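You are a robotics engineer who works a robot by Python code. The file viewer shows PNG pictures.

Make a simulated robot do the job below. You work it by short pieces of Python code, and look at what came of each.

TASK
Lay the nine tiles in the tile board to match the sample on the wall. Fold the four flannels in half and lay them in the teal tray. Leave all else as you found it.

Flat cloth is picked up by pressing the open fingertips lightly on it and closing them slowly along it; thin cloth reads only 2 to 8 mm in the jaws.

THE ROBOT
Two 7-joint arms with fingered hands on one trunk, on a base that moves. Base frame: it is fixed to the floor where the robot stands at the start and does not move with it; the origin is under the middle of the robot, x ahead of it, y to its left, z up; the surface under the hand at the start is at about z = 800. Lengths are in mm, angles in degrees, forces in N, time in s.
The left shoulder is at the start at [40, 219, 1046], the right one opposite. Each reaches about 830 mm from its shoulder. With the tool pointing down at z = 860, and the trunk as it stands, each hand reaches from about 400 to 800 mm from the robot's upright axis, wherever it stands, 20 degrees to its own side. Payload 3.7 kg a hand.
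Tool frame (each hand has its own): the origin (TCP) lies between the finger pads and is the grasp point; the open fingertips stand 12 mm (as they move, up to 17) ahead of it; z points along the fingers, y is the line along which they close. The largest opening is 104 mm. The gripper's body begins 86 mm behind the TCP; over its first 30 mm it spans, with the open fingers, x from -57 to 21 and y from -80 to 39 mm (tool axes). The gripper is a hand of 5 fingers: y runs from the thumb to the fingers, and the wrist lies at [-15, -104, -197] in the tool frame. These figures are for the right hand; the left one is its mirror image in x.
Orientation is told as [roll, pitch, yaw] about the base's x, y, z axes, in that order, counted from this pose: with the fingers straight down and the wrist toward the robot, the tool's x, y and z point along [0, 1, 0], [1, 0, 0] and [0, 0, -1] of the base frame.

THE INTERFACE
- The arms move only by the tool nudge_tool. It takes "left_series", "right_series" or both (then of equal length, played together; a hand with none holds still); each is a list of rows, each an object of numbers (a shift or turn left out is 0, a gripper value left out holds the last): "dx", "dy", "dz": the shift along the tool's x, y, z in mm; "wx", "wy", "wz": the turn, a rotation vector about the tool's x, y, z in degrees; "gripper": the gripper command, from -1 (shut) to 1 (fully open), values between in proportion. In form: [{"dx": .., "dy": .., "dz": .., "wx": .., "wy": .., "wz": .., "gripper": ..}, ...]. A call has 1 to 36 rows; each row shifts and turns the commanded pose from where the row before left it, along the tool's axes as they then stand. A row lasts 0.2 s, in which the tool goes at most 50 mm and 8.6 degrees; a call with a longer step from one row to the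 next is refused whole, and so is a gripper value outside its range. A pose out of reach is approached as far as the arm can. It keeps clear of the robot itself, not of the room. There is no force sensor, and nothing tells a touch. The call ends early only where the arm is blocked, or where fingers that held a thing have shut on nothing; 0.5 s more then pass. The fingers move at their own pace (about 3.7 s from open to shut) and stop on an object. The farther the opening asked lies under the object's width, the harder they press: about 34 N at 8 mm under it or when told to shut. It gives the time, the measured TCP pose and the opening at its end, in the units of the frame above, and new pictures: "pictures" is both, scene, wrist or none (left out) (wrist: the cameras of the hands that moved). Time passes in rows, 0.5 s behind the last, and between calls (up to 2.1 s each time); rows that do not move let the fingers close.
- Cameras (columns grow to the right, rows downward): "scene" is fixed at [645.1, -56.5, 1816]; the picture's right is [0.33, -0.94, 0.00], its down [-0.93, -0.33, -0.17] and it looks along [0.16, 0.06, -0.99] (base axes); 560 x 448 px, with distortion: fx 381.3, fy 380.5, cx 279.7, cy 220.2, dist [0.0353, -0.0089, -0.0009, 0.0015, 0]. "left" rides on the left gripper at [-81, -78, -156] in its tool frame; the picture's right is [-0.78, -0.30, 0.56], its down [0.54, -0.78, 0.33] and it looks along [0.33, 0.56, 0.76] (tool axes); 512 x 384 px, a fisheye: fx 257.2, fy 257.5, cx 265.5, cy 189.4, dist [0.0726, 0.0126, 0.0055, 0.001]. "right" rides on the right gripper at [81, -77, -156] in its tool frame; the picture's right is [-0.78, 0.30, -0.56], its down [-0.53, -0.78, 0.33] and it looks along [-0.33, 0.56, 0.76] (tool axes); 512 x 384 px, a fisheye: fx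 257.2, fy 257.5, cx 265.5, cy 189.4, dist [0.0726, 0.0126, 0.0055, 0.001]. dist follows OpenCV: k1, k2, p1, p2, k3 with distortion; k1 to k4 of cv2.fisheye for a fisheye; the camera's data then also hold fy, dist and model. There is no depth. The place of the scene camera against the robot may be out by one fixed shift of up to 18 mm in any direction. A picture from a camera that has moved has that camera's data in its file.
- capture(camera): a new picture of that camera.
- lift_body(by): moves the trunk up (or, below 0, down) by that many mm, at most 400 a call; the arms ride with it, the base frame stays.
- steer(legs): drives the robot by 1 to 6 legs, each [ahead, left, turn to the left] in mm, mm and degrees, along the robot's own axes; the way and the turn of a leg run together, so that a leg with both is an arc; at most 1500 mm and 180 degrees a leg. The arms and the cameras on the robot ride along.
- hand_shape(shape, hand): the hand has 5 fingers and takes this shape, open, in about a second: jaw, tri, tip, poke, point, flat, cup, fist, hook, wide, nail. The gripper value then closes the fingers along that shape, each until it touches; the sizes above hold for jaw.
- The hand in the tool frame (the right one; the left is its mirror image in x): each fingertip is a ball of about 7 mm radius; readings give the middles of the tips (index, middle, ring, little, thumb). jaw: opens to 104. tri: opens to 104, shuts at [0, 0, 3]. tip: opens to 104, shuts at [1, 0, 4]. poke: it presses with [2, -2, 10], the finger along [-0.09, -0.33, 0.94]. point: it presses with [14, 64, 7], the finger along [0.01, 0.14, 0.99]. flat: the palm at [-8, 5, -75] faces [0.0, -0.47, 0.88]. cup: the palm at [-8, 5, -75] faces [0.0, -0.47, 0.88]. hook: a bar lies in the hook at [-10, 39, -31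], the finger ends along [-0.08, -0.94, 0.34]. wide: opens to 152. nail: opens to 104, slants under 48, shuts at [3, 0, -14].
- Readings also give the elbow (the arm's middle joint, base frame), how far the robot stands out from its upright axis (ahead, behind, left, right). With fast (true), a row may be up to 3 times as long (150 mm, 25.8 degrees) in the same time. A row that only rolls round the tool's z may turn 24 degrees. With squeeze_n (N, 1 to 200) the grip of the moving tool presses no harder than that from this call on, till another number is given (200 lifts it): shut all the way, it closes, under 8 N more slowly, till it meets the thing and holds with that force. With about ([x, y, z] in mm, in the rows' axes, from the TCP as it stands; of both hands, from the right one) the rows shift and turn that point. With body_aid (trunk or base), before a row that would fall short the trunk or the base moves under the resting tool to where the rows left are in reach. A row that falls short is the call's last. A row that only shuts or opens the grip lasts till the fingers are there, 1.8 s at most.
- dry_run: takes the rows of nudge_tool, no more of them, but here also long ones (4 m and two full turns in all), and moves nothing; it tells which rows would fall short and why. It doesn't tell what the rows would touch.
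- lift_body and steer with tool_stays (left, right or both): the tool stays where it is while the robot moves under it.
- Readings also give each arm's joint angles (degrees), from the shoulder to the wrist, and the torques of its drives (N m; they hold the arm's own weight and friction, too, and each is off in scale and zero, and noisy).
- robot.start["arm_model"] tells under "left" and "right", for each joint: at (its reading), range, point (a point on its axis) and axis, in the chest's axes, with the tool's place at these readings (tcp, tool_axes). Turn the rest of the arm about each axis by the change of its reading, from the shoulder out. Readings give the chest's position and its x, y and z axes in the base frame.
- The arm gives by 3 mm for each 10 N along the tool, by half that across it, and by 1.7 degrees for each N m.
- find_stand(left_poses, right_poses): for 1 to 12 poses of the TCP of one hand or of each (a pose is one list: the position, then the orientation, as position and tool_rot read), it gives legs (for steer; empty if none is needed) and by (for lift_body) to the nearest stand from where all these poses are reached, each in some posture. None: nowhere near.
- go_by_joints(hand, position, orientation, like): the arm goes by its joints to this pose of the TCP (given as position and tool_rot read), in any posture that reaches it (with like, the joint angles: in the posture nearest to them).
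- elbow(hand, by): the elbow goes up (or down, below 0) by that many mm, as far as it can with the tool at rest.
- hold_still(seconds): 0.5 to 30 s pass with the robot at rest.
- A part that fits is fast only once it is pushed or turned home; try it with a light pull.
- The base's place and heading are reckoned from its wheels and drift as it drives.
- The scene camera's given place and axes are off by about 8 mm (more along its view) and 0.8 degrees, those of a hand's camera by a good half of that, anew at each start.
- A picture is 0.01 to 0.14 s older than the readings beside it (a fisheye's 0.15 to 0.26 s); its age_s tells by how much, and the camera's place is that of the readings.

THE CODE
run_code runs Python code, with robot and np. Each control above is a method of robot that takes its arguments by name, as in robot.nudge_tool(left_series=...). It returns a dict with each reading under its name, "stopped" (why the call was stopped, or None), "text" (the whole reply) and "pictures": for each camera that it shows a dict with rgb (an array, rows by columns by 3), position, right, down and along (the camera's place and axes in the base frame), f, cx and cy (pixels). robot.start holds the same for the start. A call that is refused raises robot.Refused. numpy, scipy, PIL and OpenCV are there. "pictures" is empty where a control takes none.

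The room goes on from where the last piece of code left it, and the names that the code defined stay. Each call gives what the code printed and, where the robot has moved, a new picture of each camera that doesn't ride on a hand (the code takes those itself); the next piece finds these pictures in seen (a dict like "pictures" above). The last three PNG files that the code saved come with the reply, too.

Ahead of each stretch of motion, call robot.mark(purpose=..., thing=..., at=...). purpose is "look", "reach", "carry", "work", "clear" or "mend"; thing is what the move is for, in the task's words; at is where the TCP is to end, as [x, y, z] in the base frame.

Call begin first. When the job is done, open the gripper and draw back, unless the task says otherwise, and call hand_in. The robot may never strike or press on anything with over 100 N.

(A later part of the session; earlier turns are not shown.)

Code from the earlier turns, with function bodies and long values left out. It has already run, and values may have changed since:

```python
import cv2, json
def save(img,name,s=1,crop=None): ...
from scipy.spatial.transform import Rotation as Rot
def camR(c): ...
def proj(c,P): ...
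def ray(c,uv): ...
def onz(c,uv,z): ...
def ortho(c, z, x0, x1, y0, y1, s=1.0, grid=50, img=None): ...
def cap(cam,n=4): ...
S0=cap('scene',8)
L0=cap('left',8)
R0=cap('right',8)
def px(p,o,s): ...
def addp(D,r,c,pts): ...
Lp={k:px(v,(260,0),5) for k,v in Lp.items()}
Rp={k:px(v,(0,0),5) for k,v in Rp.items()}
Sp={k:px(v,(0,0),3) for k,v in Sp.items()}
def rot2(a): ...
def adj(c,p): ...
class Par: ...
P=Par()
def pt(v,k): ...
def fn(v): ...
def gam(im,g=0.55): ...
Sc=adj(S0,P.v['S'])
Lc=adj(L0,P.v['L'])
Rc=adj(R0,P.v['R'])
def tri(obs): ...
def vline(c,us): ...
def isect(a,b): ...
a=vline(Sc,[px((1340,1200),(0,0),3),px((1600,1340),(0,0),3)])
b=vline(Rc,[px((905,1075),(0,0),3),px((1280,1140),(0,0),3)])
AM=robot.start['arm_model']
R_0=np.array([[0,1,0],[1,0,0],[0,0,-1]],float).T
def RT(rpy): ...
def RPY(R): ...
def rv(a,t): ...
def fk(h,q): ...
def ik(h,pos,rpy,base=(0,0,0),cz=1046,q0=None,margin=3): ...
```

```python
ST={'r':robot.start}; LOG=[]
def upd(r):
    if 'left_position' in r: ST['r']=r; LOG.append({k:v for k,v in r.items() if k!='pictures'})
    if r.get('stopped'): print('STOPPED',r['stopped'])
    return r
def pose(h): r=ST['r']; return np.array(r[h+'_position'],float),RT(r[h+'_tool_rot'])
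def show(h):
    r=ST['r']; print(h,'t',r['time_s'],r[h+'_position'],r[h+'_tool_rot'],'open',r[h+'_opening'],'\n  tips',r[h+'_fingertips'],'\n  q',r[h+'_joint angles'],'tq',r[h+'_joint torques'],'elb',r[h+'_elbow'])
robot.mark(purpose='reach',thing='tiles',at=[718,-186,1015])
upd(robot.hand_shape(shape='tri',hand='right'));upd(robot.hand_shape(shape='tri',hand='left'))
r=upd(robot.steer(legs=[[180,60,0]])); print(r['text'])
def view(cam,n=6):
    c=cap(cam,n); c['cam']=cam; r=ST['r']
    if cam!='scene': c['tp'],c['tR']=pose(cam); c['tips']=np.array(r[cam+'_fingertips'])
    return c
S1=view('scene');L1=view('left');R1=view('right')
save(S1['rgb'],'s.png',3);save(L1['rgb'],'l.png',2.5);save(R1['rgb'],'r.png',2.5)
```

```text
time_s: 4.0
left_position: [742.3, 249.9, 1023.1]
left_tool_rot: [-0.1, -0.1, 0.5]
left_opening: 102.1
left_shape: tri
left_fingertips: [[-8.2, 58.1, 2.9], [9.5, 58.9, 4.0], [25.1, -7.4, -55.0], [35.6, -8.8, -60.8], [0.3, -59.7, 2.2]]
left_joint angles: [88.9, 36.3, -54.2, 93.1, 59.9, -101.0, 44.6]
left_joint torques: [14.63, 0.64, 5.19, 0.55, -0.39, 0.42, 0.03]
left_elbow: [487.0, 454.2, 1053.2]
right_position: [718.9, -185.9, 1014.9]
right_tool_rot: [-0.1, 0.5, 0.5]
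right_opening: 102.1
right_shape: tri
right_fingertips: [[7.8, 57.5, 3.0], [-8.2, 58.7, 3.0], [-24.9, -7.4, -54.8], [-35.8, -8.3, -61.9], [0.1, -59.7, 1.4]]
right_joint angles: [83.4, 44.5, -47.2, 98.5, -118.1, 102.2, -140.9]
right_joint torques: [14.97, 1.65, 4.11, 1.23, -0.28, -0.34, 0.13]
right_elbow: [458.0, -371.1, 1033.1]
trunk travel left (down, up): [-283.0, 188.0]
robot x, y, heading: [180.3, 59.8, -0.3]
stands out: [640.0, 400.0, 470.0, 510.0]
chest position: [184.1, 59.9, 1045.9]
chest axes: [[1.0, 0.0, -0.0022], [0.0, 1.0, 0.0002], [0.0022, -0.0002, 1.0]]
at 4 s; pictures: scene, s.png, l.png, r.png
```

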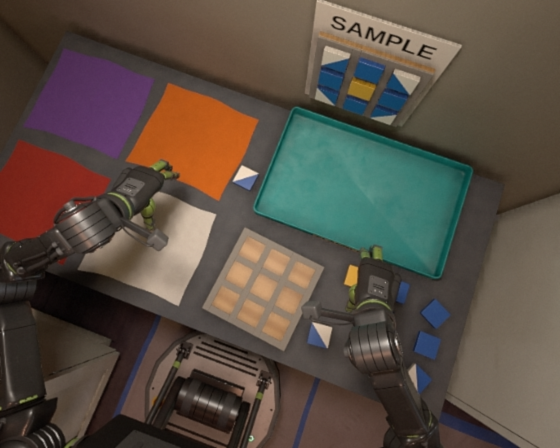

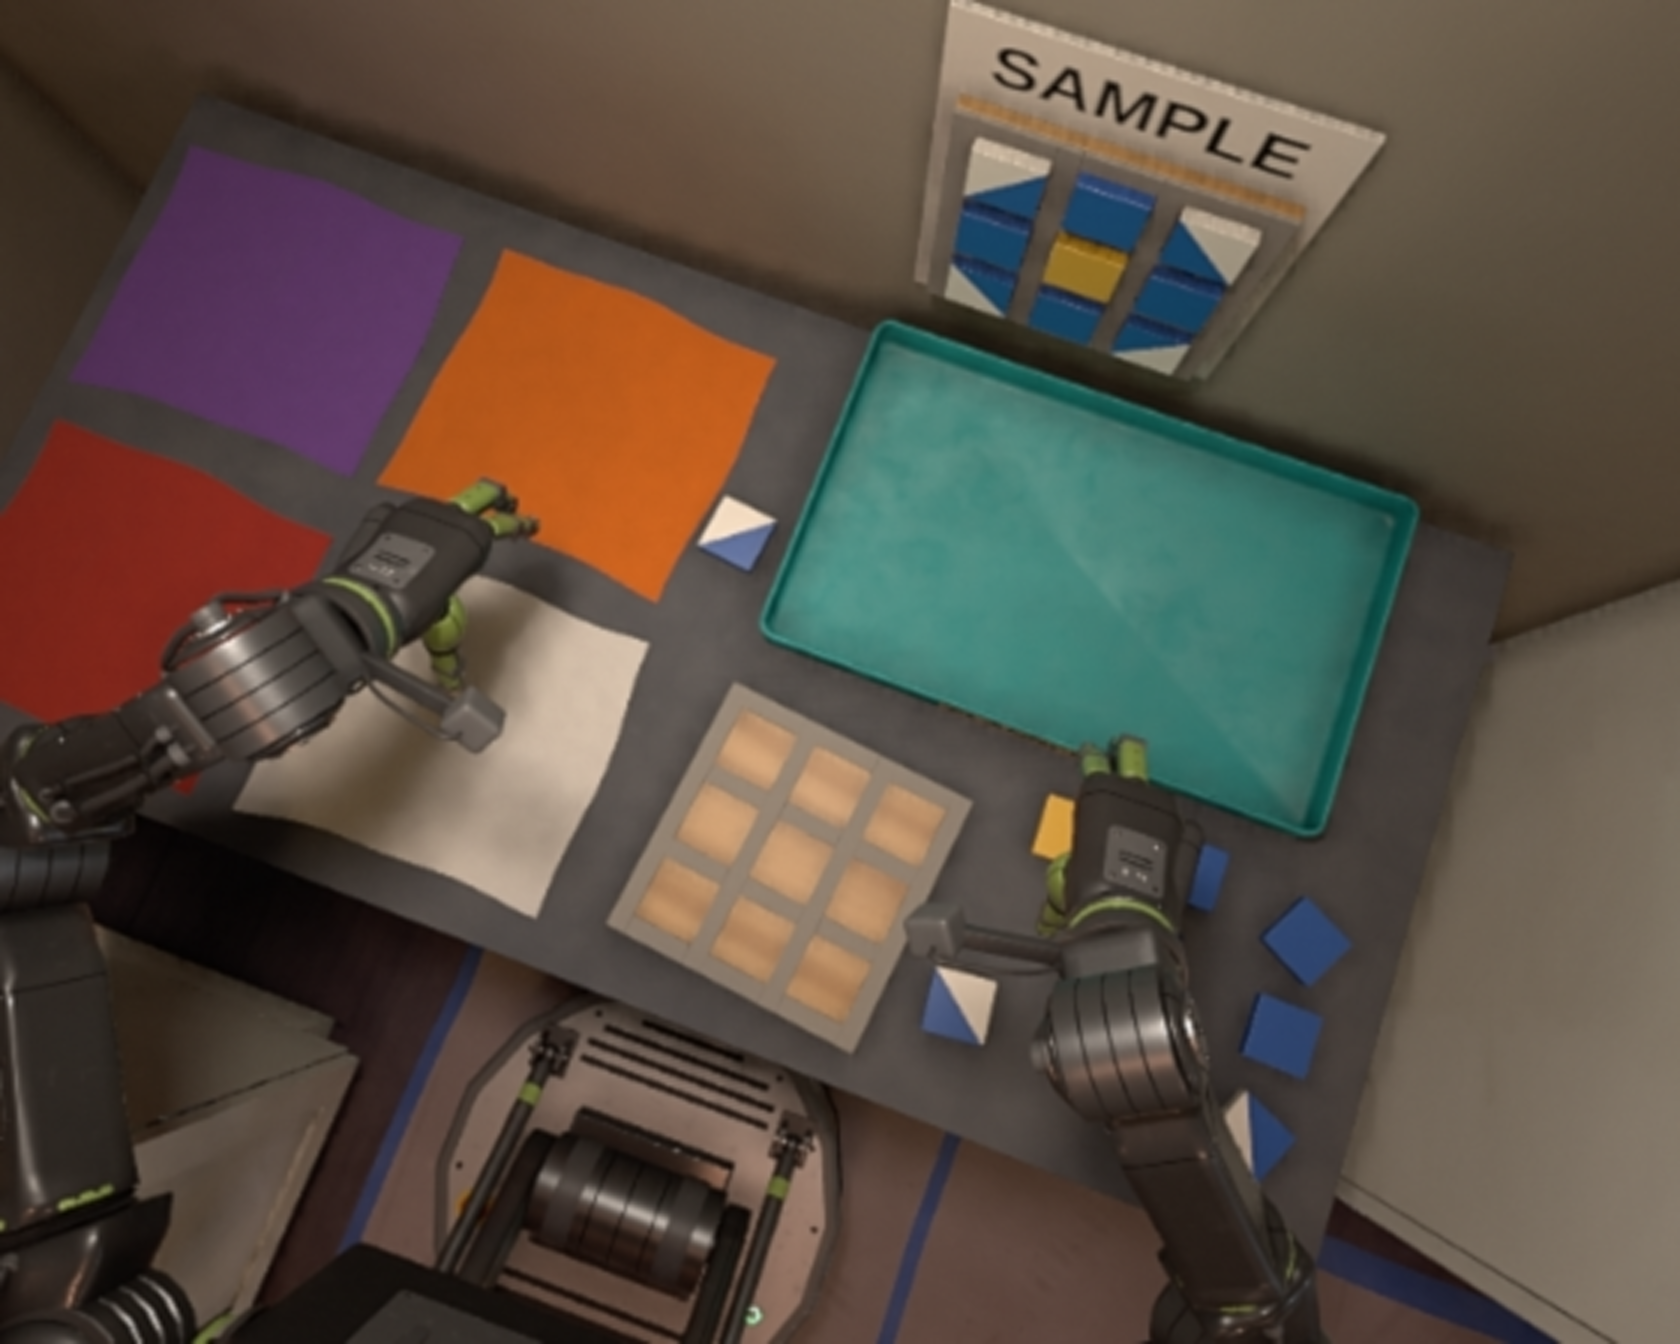

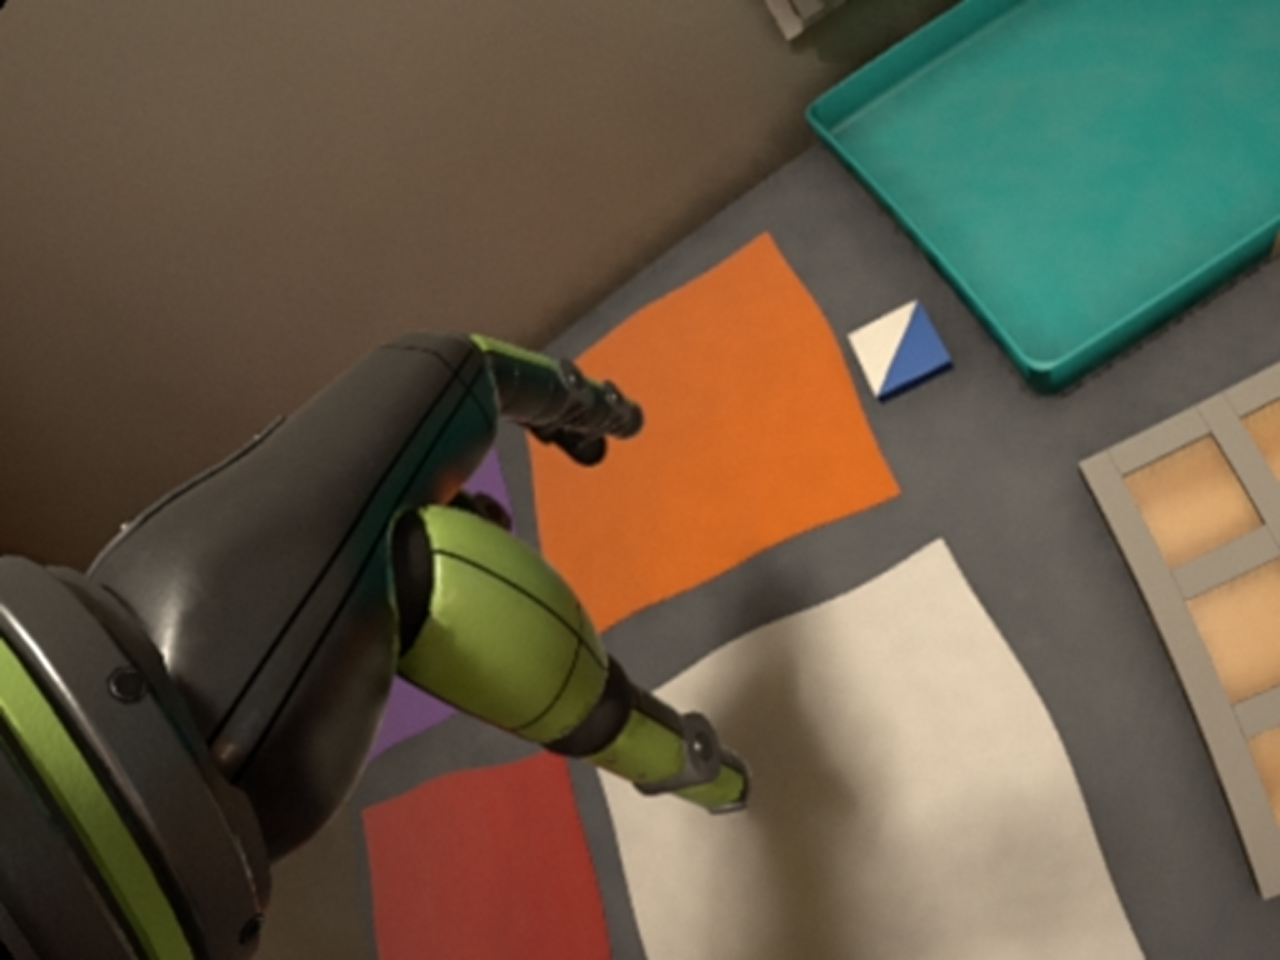

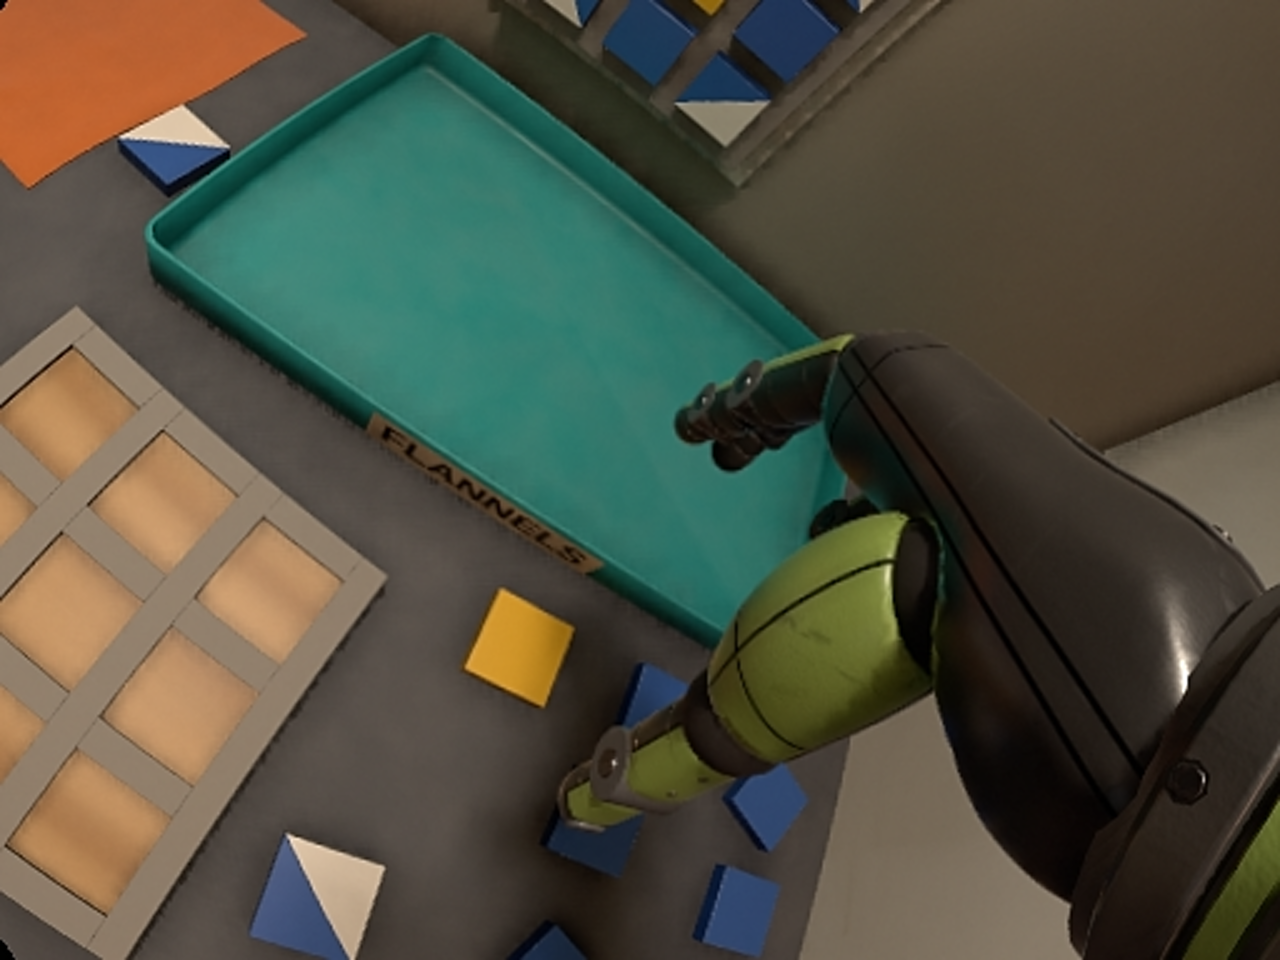

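```python
from scipy.ndimage import map_coordinates, gaussian_filter1d
# hand cameras: mount in the tool frame, from the told data
def mount(c): return c['tR'].T@(c['position']-c['tp']), camR(c)@c['tR']
print(mount(L1),mount(R1))
for c,h in [(L0,'left'),(R0,'right')]:
    c['cam']=h;c['tp']=np.array(robot.start[h+'_position']);c['tR']=RT(robot.start[h+'_tool_rot']);c['tips']=np.array(robot.start[h+'_fingertips'])
S0['cam']='scene'
print(mount(L0),mount(R0))
def tipsimg(c):
    im=cv2.resize(gam(c['rgb'],.6),None,fx=6,fy=6,interpolation=cv2.INTER_CUBIC)
    for t in c['tips'][[0,1,4]]:
        X=c['tp']+c['tR']@t;u=proj(c,X);rr=7/np.linalg.norm(X-c['position'])*c['f']*1.02
        cv2.circle(im,tuple(((u+.5)*6-.5).round().astype(int)),int(rr*6),(255,0,0),1)
    return im
save(tipsimg(L1),'l.png',1,(1100,780,1900,2050));save(tipsimg(R1),'r.png',1,(1250,780,2050,2050))
```

```text
(array([ -80.39,  -78.23, -155.8 ]), array([[-0.78, -0.3 ,  0.56],
       [ 0.53, -0.78,  0.33],
       [ 0.33,  0.56,  0.76]])) (array([  80.11,  -78.55, -154.36]), array([[-0.78,  0.3 , -0.56],
       [-0.54, -0.78,  0.33],
       [-0.33,  0.56,  0.76]]))
(array([ -80.29,  -78.53, -155.8 ]), array([[-0.78, -0.3 ,  0.56],
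       [ 0.53, -0.78,  0.33],
       [ 0.33,  0.56,  0.76]])) (array([  80.01,  -78.28, -154.2 ]), array([[-0.78,  0.3 , -0.56],
       [-0.54, -0.78,  0.33],
       [-0.34,  0.56,  0.76]]))
at 4 s; pictures: l.png, r.png
```

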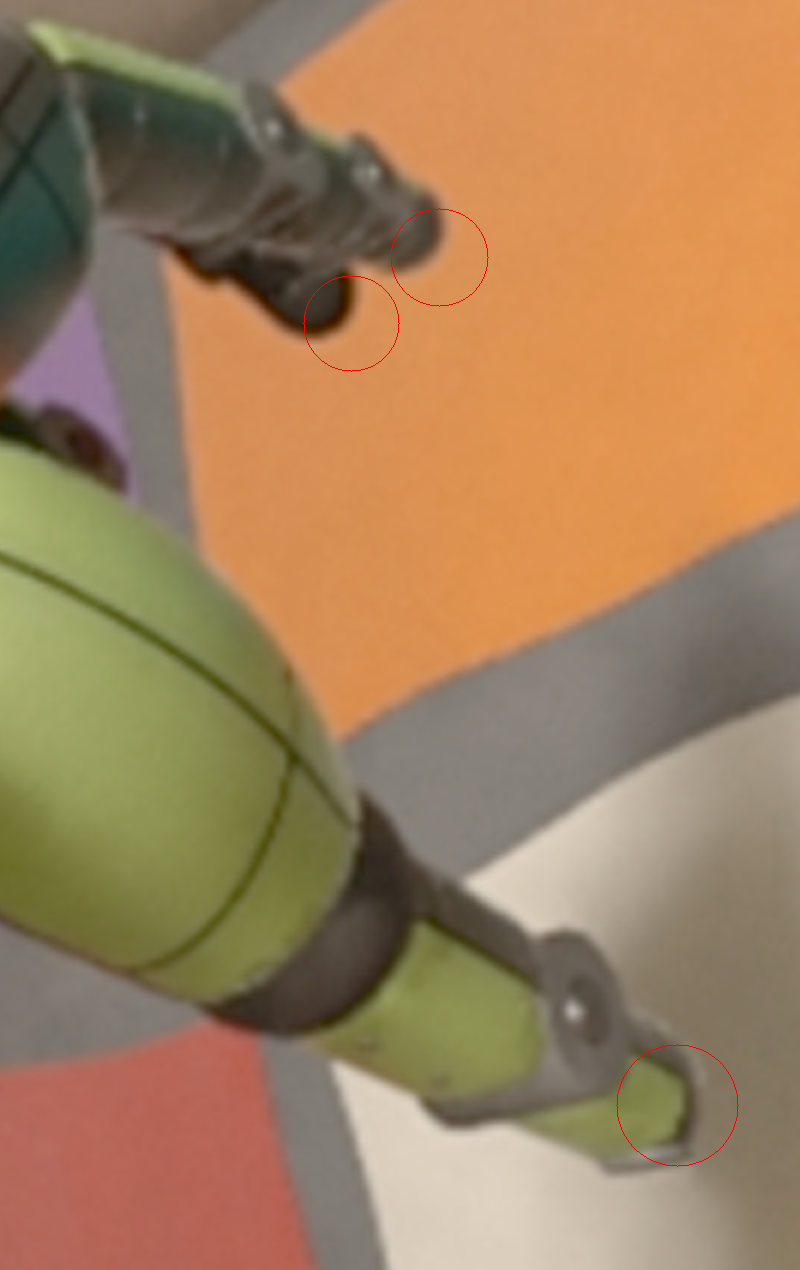

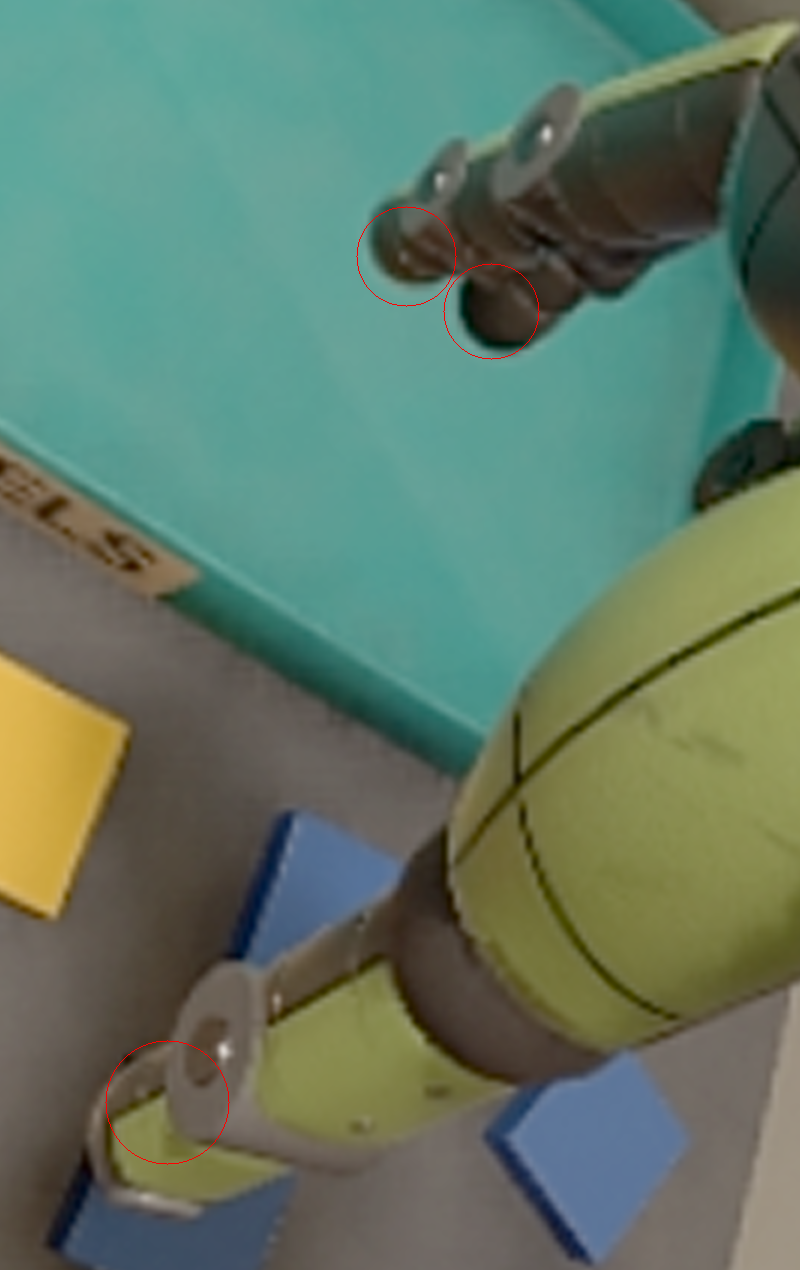

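```python
def rvm(w): return Rot.from_rotvec(np.radians(w)).as_matrix()
def truecam(c,v,world=True):
    d=dict(c); M=camR(c); p=np.array(c['position'],float)
    if c['cam']=='scene':
        return adj(c,v['S'])
    m=v['m'+c['cam']]; p=p+M.T@m[:3]; M=rvm(m[3:]).T@M
    if world:
        e=v.get('e'+c.get('id','?'),np.zeros(6))+v['a'+c['cam']]
        Re=rvm(e[3:]); p=c['tp']+Re@(p-c['tp'])+e[:3]; M=M@Re.T
        if c.get('stand') in v:
            s=v[c['stand']]; Rs=rvm([0,0,s[2]]); p=Rs@p+[s[0],s[1],0]; M=M@Rs.T
    d['position']=p; d['right'],d['down'],d['along']=M; return d
def handmask(c):
    m=np.zeros(c['rgb'].shape[:2],np.uint8)
    if c['cam']=='scene': return m
    poly=np.array([(815,325),(950,325),(1280,570),(1280,960),(1055,960),(925,760),(925,700),(760,790),(690,700),(730,590),(800,530),(800,490),(840,485),(812,430)])/2.5
    tb=np.array([800,690])/2.5; fb=np.array([850,385])/2.5
    if c['cam']=='left': poly[:,0]=527-poly[:,0]; tb[0]=527-tb[0]; fb[0]=527-fb[0]
    cv2.fillPoly(m,[poly.round().astype(np.int32)],1)
    cc=truecam(c,P.v,False); U=proj(cc,c['tp']+c['tips']@c['tR'].T)
    I=lambda u:tuple(int(round(x)) for x in u)
    cv2.line(m,I(tb),I(U[4]),1,30); cv2.line(m,I(tb),I(tb*.35+U[4]*.65),1,56)
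    for i in (0,1):
        cv2.line(m,I(fb),I(U[i]),1,22)
        k=proj(cc,c['tp']+c['tR']@(c['tips'][i]*[1,.55,0]+[0,30,-35])); cv2.line(m,I(fb),I(k),1,34); cv2.line(m,I(U[i]),I(k),1,22)
    return m
SQ=np.array([(1,1),(1,-1),(-1,-1),(-1,1)],float)
def geo(v,obj):
    # corners (4x3) of the top square, and depth to the lower square
    zt=v['zt'][0]
    if obj[0]=='b': return np.c_[v['b'][:2]+(SQ*v['bd'][2]/2)@rot2(v['b'][2]).T,np.full(4,zt+v['bd'][3])],np.array([0,0,-v['bd'][3]])
    if obj[0]=='p': return np.c_[v['b'][:2]+(np.array([1-int(obj[1]),1-int(obj[2])])*v['bd'][0]+SQ*v['bd'][1]/2)@rot2(v['b'][2]).T,np.full(4,zt+v['bd'][3])],np.array([0,0,-v['pd'][0]])
    if obj[0]=='t': t=v[obj]; return np.c_[t[:2]+(SQ*v['td'][0]/2)@rot2(t[2]).T,np.full(4,zt+v['td'][1])],np.array([0,0,-v['td'][1]])
    if obj[0]=='q': t=v[obj]; return np.c_[t[:2]+(SQ*v['td'][0]/2)@rot2(t[2]).T,np.full(4,zt+v['td'][1]+v['bd'][3]-v['pd'][0])],np.array([0,0,-v['td'][1]+v['pd'][0]])
    if obj[0]=='h': t=v[obj]; R=Rot.from_euler('xyz',t[3:],degrees=True).as_matrix(); return t[:3]+np.c_[SQ*v['td'][0]/2,np.full(4,v['td'][1])]@R.T,R@[0,0,-v['td'][1]]
def spts(v,obj,S):
    C,dz=geo(v,obj); i=S[:,0].astype(int); return C[i]*(1-S[:,1:2])+C[(i+1)%4]*S[:,1:2]+S[:,2:3]*dz
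def measure(c,objs,v,W=3.,extra=None):
    cc=truecam(c,v); img=c['rgb'].astype(float); mask=handmask(c); H,Wd=mask.shape; out=[]
    if extra is not None: mask=mask|extra
    hulls={}
    for o in objs:
        if o[0] in 'qh':
            C,dz=geo(v,o); m=np.zeros_like(mask); cv2.fillConvexPoly(m,cv2.convexHull(proj(cc,np.r_[C,C+dz]).round().astype(np.int32)),1); hulls[o]=cv2.dilate(m,np.ones((7,7),np.uint8))
    ss=np.arange(-W-2,W+2.01,.25)
    for o in objs:
        mk=mask.copy()
        for o2,m in hulls.items():
            if o2!=o and (o2[0]=='h' or o[0] in 'pb'): mk|=m
        C,dz=geo(v,o); cen=C.mean(0); S=[];U=[];N=[];Wt=[]
        for i in range(4):
            A,B=C[i],C[(i+1)%4]; mid=(A+B)/2; nrm=(mid-cen)/np.linalg.norm(mid-cen)
            facing=np.dot(cc['position']-mid,nrm)*(-1 if o[0]=='p' else 1)
            ln=np.linalg.norm(proj(cc,A)-proj(cc,B))
            for t in np.linspace(.1,.9,int(np.clip(ln/4,4,16))):
                X=A*(1-t)+B*t; u=proj(cc,X); tg=proj(cc,X+(B-A)*.01)-u; n=np.array([-tg[1],tg[0]])/np.linalg.norm(tg)
                w=np.dot(proj(cc,X+dz)-u,n)
                if w<0: n=-n;w=-w
                if facing<=0: L=[(0,'s',1)]
                elif w>(2.8 if o[0]!='p' else 3.5): L=[(0,'s',1)]+([(1,'s',.5)] if o[0]!='b' else [])
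                elif o[0]=='p' and w>.7: L=[(.5,'d',.7)]
                elif w<.6: L=[(0,'s',.6)]
                else: L=[]
                for lev,ty,wt in L:
                    u=proj(cc,X+lev*dz); pts=u+ss[:,None]*n
                    if pts.min()<3 or pts[:,0].max()>Wd-4 or pts[:,1].max()>H-4: continue
                    if mk[pts[::4,1].round().astype(int),pts[::4,0].round().astype(int)].any(): continue
                    tt=np.array([-n[1],n[0]]); pr=0
                    for k in (-1,0,1):
                        q=(pts+k*tt).astype(np.float32); pr=pr+cv2.remap(c['rgb'].astype(np.float32) if 'f32' not in c else c['f32'],q[None,:,0],q[None,:,1],cv2.INTER_CUBIC)[0]/3
                    pr=gaussian_filter1d(pr,1.6,axis=0)
                    g=np.linalg.norm(np.gradient(pr,axis=0),axis=1)*4 if ty=='s' else -pr.sum(1)
                    Wl=W if (facing<=0 or ty=='d' or w<.6) else min(W,w*.5)
                    idx=np.where(np.abs(ss)<=Wl)[0]; j=idx[np.argmax(g[idx])]
                    if j in (idx[0],idx[-1]) or (ty=='s' and g[j]<5): continue
                    d=ss[j]+.25*.5*(g[j-1]-g[j+1])/(g[j-1]-2*g[j]+g[j+1]-1e-9)
                    S.append((i,t,lev));U.append(u+d*n);N.append(n);Wt.append(wt)
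        if S: out.append((o,np.array(S),np.array(U),np.array(N),np.array(Wt)))
    return out
def eres(c,M,v,sig=.5):
    if not M: return np.zeros(0)
    cc=truecam(c,v); X=np.concatenate([spts(v,o,S) for o,S,U,N,Wt in M])
    return ((proj(cc,X)-np.concatenate([m[2] for m in M]))*np.concatenate([m[3] for m in M])).sum(1)*np.concatenate([m[4] for m in M])/sig
def overlay(c,objs,v,M=None,s=4,crop=None):
    cc=truecam(c,v); im=cv2.resize(gam(c['rgb'],.75),None,fx=s,fy=s,interpolation=cv2.INTER_CUBIC); T=lambda u:(((u+.5)*s-.5)*16).round().astype(np.int32)
    for o in objs:
        C,dz=geo(v,o); t=np.linspace(0,1,9)[:,None]
        for lev in ((0,1) if o[0] in 'th' else (0,)):
            pts=np.concatenate([C[i]*(1-t)+C[(i+1)%4]*t for i in range(4)])+lev*dz
            cv2.polylines(im,[T(proj(cc,pts))],True,(255,0,0) if lev==0 else (0,255,255),1,cv2.LINE_AA,4)
    for m in M or []:
        for u in m[2]: cv2.circle(im,tuple(T(u)),24,(0,255,0),-1,cv2.LINE_AA,4)
    if crop: im=im[crop[1]*s:crop[3]*s,crop[0]*s:crop[2]*s]
    return im
P0=P; P=Par()
P.add('S',P0.v['S'],[10]*3+[.6]*3,[0]*6)
for h in ('left','right'): P.add('m'+h,[0]*6,[3.5]*3+[.5]*3); P.add('a'+h,[0]*6,[2]*3+[.3]*3)
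P.add('st0',[0,0,0],[3,3,.3]);P.add('zt',803,8,[800]);P.add('pd',3,1.5)
for k in ['b','bd','td','tY','tA','tB','tC','tF']: P.add(k,P0.v[k])
for k,x in dict(E=[747,-325,-1],G=[725,-432,-29],H=[644,-433,-1],D=[557,-430,-27]).items(): P.add('t'+k,x)
for k in P0.v:
    if k[0]=='f': P.add(k,P0.v[k])
for c,n in [(L0,'L0'),(R0,'R0'),(L1,'L1'),(R1,'R1')]:
    c['id']=n; P.add('e'+n,[0]*6,[.5]*3+[.15]*3)
L0['stand']=R0['stand']='st0'
for c in (S0,S1,L0,R0,L1,R1): c['f32']=c['rgb'].astype(np.float32)
L1p={k:px(v,(0,0),2.5) for k,v in {'bFL':(1079,463),'tAFL':(849,336),'tAFR':(917,300),'tANL':(879,396),'fWFR':(942,538),'fONR':(901,492),'fOFR':(767,232),'p00FL':(1124,475),'p00FR':(1211,434),'fRFL':(362,810)}.items()}
R1p={k:px(v,(0,0),2.5) for k,v in {'bFL':(77,306),'bFR':(387,577),'tYFL':(501,588),'tYFR':(575,628),'tYNR':(545,706),'tYNL':(464,667),'tBFL':(287,832),'tBFR':(386,868),'fONR':(29,188),'fOFR':(306,35)}.items()}
TIP={'left':(L1,np.array([[-8.2,58.2,3],[8.8,58.8,3.6],[0,-59.5,2]]),(np.array([(397,226),(308,292),(638,1102)])+[1100.5,780.5])/6-.5),'right':(R1,np.array([[8.2,58.2,3],[-8.8,58.8,3.6],[0,-59.5,2]]),(np.array([(414,239),(505,305),(148,1137)])+[1250.5,780.5])/6-.5)}
def tipres(v): return np.concatenate([((proj(truecam(c,v,False),c['tp']+T@c['tR'].T)-U)/np.array([[.7],[.7],[1.2]])).ravel() for c,T,U in TIP.values()])
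PTS=[(S0,Sp),(L0,Lp),(R0,Rp),(L1,L1p),(R1,R1p)]
def ptres(v,only=None): 
    return np.concatenate([(proj(truecam(c,v),[pt(v,k) for k in D if only is None or k[0] in only])-np.array([D[k] for k in D if only is None or k[0] in only])).ravel()/.5 for c,D in PTS])
P.solve(lambda v:np.r_[ptres(v),tipres(v)],[k for k in P.v if k not in('tE','tG','tH','tD')])
POCK=['p%d%d'%(i,j) for i in range(3) for j in range(3)]
VIEWS=[(S0,['b']+POCK+['t'+k for k in 'YABEFGH']),(L0,['b']+POCK+['tY','tA']),(R0,['b']+POCK+['t'+k for k in 'YBCEFGH']),(L1,['b']+POCK+['tA']),(R1,['b']+POCK+['t'+k for k in 'YABEFGH']),(S1,['tG','tH'])]
P.pr['tD']=(P.v['tD'].copy(),np.array([3,3,3.]))
VIEWS[0][1].append('tD')
for it in range(2):
    MS=[measure(c,o,P.v,2.5) for c,o in VIEWS]
    P.solve(lambda v:np.concatenate([eres(c,M,v,.6) for (c,o),M in zip(VIEWS,MS)]+[ptres(v,'f'),tipres(v)]),loss='soft_l1',fs=1.5)
print([np.std(eres(c,M,P.v,1)).round(2) for (c,o),M in zip(VIEWS,MS)],tipres(P.v))
for k in P.v:
    if k[0]!='f': print(k,P.v[k],P.sd[k])
save(overlay(R1,VIEWS[4][1],P.v,MS[4],4,(0,0,400,384)),'r.png');save(overlay(L0,VIEWS[1][1],P.v,MS[1],5,(260,0,512,270)),'l.png')
```

```text
[np.float64(0.21), np.float64(0.27), np.float64(0.24), np.float64(0.33), np.float64(0.3), np.float64(0.06)] [-0.09  0.12  0.17 -0.02 -0.04 -0.4  -0.63  0.12 -0.72  0.2   1.92 -0.24]
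S [  5.21   9.02 -13.77   0.3   -0.38   0.11] [4.87 3.84 4.01 0.21 0.28 0.22]
mleft [ 4.04  1.95  6.33 -0.51  0.44  0.16] [1.06 1.22 1.46 0.31 0.28 0.26]
aleft [-1.63  0.45 -1.2   0.03  0.15 -0.01] [1.95 1.8  1.83 0.27 0.27 0.25]
mright [-0.45  1.19  9.63  0.09 -0.03  0.13] [1.1  1.17 1.42 0.31 0.28 0.3 ]
aright [ 0.92 -0.9   2.16  0.03 -0.3  -0.28] [1.57 1.5  1.97 0.26 0.3  0.3 ]
st0 [-1.98  0.52 -0.03] [1.23 1.42 0.11]
zt [796.1] [2.95]
pd [2.5] [0.64]
b [640.88  -3.54  -7.26] [1.63 1.52 0.22]
bd [ 71.67  54.18 232.35  15.13] [0.41 0.32 1.34 0.52]
td [52.66 11.71] [0.33 0.41]
tY [ 744.24 -220.19    0.74] [1.78 1.7  0.62]
tA [899.96 142.84  -8.  ] [2.59 1.98 0.61]
tB [ 576.85 -175.42    5.01] [1.63 1.64 0.6 ]
tC [ 570.4  -312.65  -28.16] [1.83 2.07 0.96]
tF [ 669.92 -307.14   -3.07] [1.78 1.99 0.78]
tE [ 747.37 -326.     -0.82] [1.93 2.11 1.01]
tG [ 724.36 -433.26  -28.66] [2.09 2.58 0.93]
tH [ 644.15 -434.08   -1.91] [2.03 2.55 0.79]
tD [ 557.81 -429.74  -26.2 ] [2.07 2.5  1.67]
eL0 [-0.06  0.07  0.35 -0.04 -0.   -0.03] [0.48 0.46 0.5  0.12 0.13 0.12]
eR0 [ 0.01 -0.05  0.52  0.03 -0.05 -0.01] [0.47 0.46 0.51 0.11 0.13 0.12]
eL1 [-0.03 -0.04 -0.45  0.05  0.04  0.03] [0.47 0.46 0.53 0.12 0.13 0.12]
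eR1 [ 0.05  0.   -0.35 -0.03 -0.02 -0.05] [0.47 0.46 0.48 0.11 0.12 0.12]
at 4 s; pictures: r.png, l.png
```

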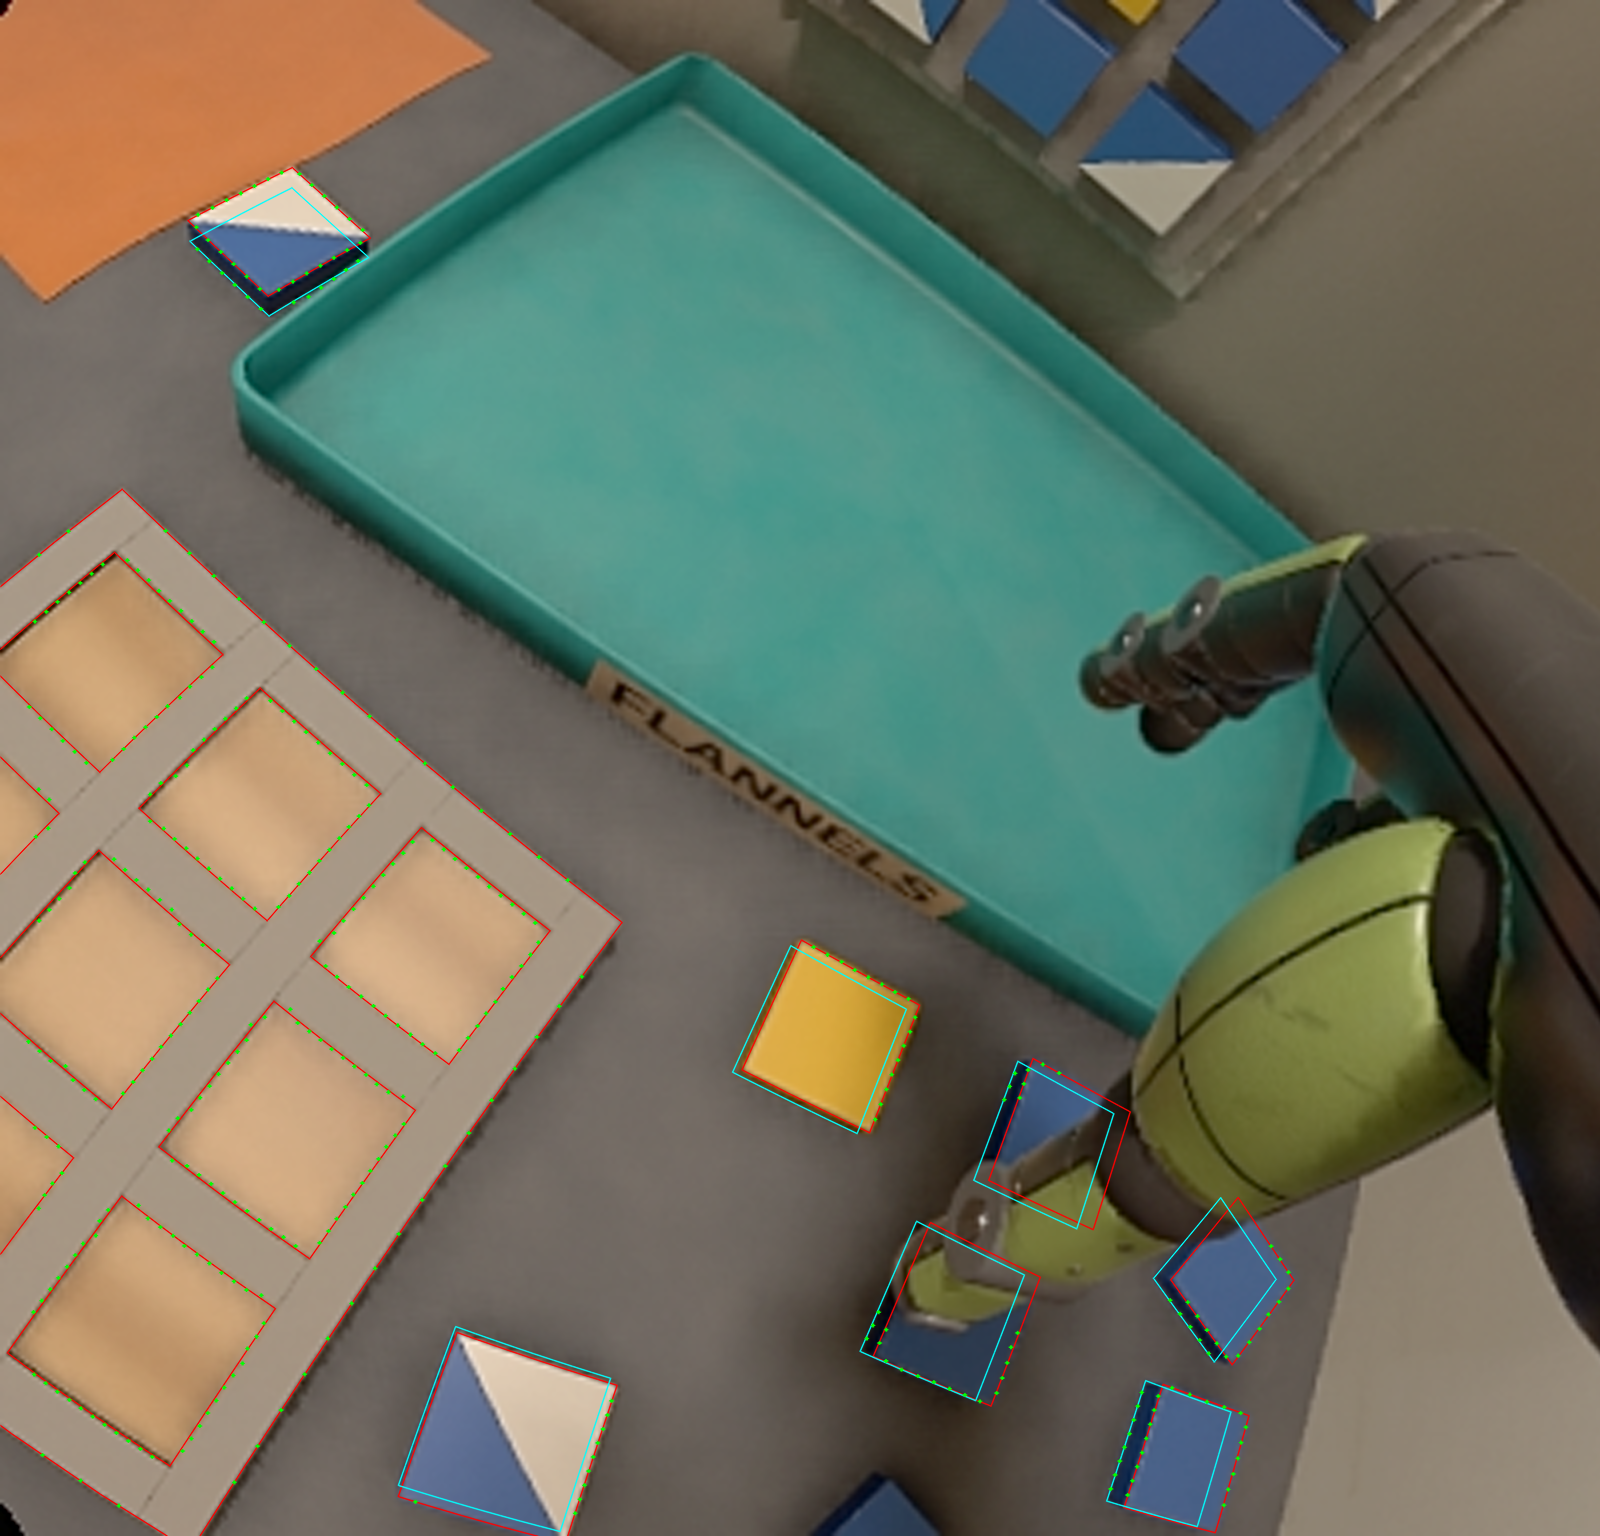

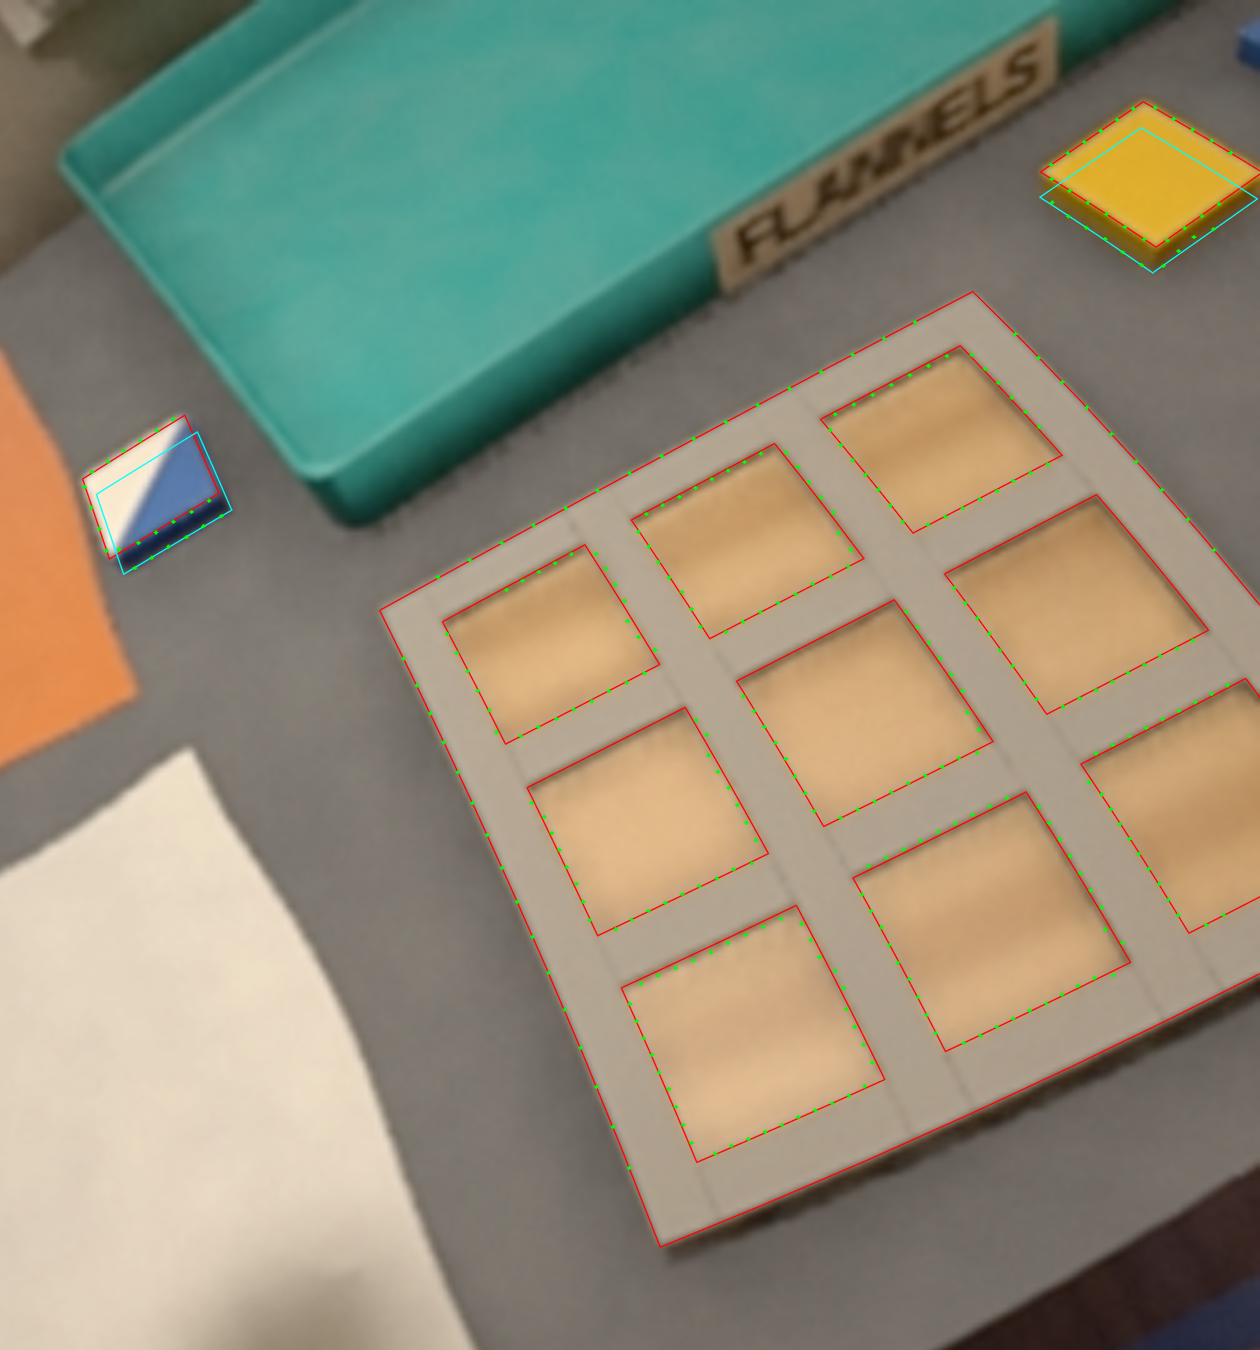

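```python
from scipy.spatial.transform import Slerp
def G(op): return float(np.clip(op/52-1,-1,1))
def path(p0,R0_,wps,blend=25,N=400):
    Ps=[np.array(p0,float)]+[np.array(w[0],float) for w in wps]; Rs=[R0_]+[RT(w[1]) if np.shape(w[1])==(3,) else w[1] for w in wps]
    L=[max(np.linalg.norm(Ps[i+1]-Ps[i]),5.5*np.degrees(Rot.from_matrix(Rs[i].T@Rs[i+1]).magnitude()),1e-3) for i in range(len(wps))]
    s=np.r_[0,np.cumsum(L)]; ref=Rot.from_matrix(Rs[0]); Q=np.array([np.r_[p,(Rot.from_matrix(R)*ref.inv()).as_rotvec()] for p,R in zip(Ps,Rs)])
    ss=np.linspace(0,s[-1],N); f=lambda x:np.stack([np.interp(x,s,Q[:,k]) for k in range(6)],-1); D=f(ss)
    for i in range(1,len(wps)):
        r=min(blend,L[i-1]*(.9 if i==1 else .5),L[i]*(.9 if i==len(wps)-1 else .5)); m=np.abs(ss-s[i])<r; t=((ss[m]-s[i]+r)/(2*r))[:,None]
        D[m]=(1-t)**2*f(s[i]-r)+2*t*(1-t)*Q[i]+t**2*f(s[i]+r)
    return ss,D,ref
def timing(L,v,a0,a1,n=None):
    # steps that start at a0, grow to v, and end at a1
    for k in range(1,60):
        i=np.arange(k); st=np.minimum(v,np.minimum(a0*(1+i*1.2),a1*(1+i[::-1]*1.2)))
        if (n is None and st.sum()>=L) or k==n: break
    return np.cumsum(st)/st.sum()
def rowsfrom(p,R,poses):
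    rows=[]
    for p2,R2 in poses:
        d=R.T@(p2-p); w=np.degrees(Rot.from_matrix(R.T@R2).as_rotvec())
        rows.append(dict(zip(['dx','dy','dz','wx','wy','wz'],[round(float(x),3) for x in np.r_[d,w]]))); p,R=p2,R2
    return rows
def plan(h,wps,v=44,a0=14,a1=10,blend=25,n=None,start=None):
    p,R=start or pose(h); ss,D,ref=path(p,R,wps,blend); u=timing(ss[-1],v,a0,a1,n)*ss[-1]
    Q=np.stack([np.interp(u,ss,D[:,k]) for k in range(6)],-1)
    return rowsfrom(p,R,[(q[:3],(Rot.from_rotvec(q[3:])*ref).as_matrix()) for q in Q])
def move(h,wps,op=None,oprow=0,tail=[],sq=None,dry=False,**k):
    rows=plan(h,wps,**k)
    if op is not None: rows[min(oprow,len(rows)-1)]['gripper']=G(op)
    rows+=tail
    if dry: print(len(rows),robot.dry_run(**{h+'_series':rows})['text']); return
    kw={h+'_series':rows}
    if sq: kw['squeeze_n']=sq
    return upd(robot.nudge_tool(**kw))
def told(h,p,yaw):
    a=P.v['a'+h]; return np.array(p,float)-a[:3], rvm(a[3:]).T@RT([0,0,yaw])
tA=P.v['tA']; w=told('left',[tA[0],tA[1],848],tA[2])
move('left',[(w[0]+[0,0,50],w[1]),w],dry=True)
robot.mark(purpose='reach',thing='far half-white tile',at=[900,143,812])
move('left',[(w[0]+[-10,6,50],w[1]),w],op=72,blend=45); show('left'); print(w[0],RPY(w[1]))
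L2=view('left'); L2['id']='L2'; L2['f32']=L2['rgb'].astype(np.float32)
save(overlay(L2,['tA','b'],P.v,None,3),'l.png')
```

```text
9 every row is in reach
left fingertips at the last pose, as now bent (base frame): [[957.0, 127.0, 847.0], [960.0, 143.0, 846.0], [897.0, 168.0, 905.0], [897.0, 180.0, 911.0], [841.0, 151.0, 848.0]]
left t 6.9 [900.6, 143.5, 850.7] [0.0, -0.3, -8.1] open 71.8 
  tips [[-9.0, 41.9, 3.8], [9.6, 42.6, 4.0], [25.1, -7.4, -55.0], [35.6, -8.8, -60.8], [-0.1, -44.1, 3.1]] 
  q [80.5, 7.4, -61.1, 42.3, 48.6, -66.1, 23.5] tq [18.29, -0.14, 3.01, 2.62, -0.16, 0.66, -0.07] elb [536.0, 303.0, 1004.1]
[901.59 142.39 849.2 ] [-0.01 -0.15 -7.99]
at 7 s; pictures: scene, l.png
```

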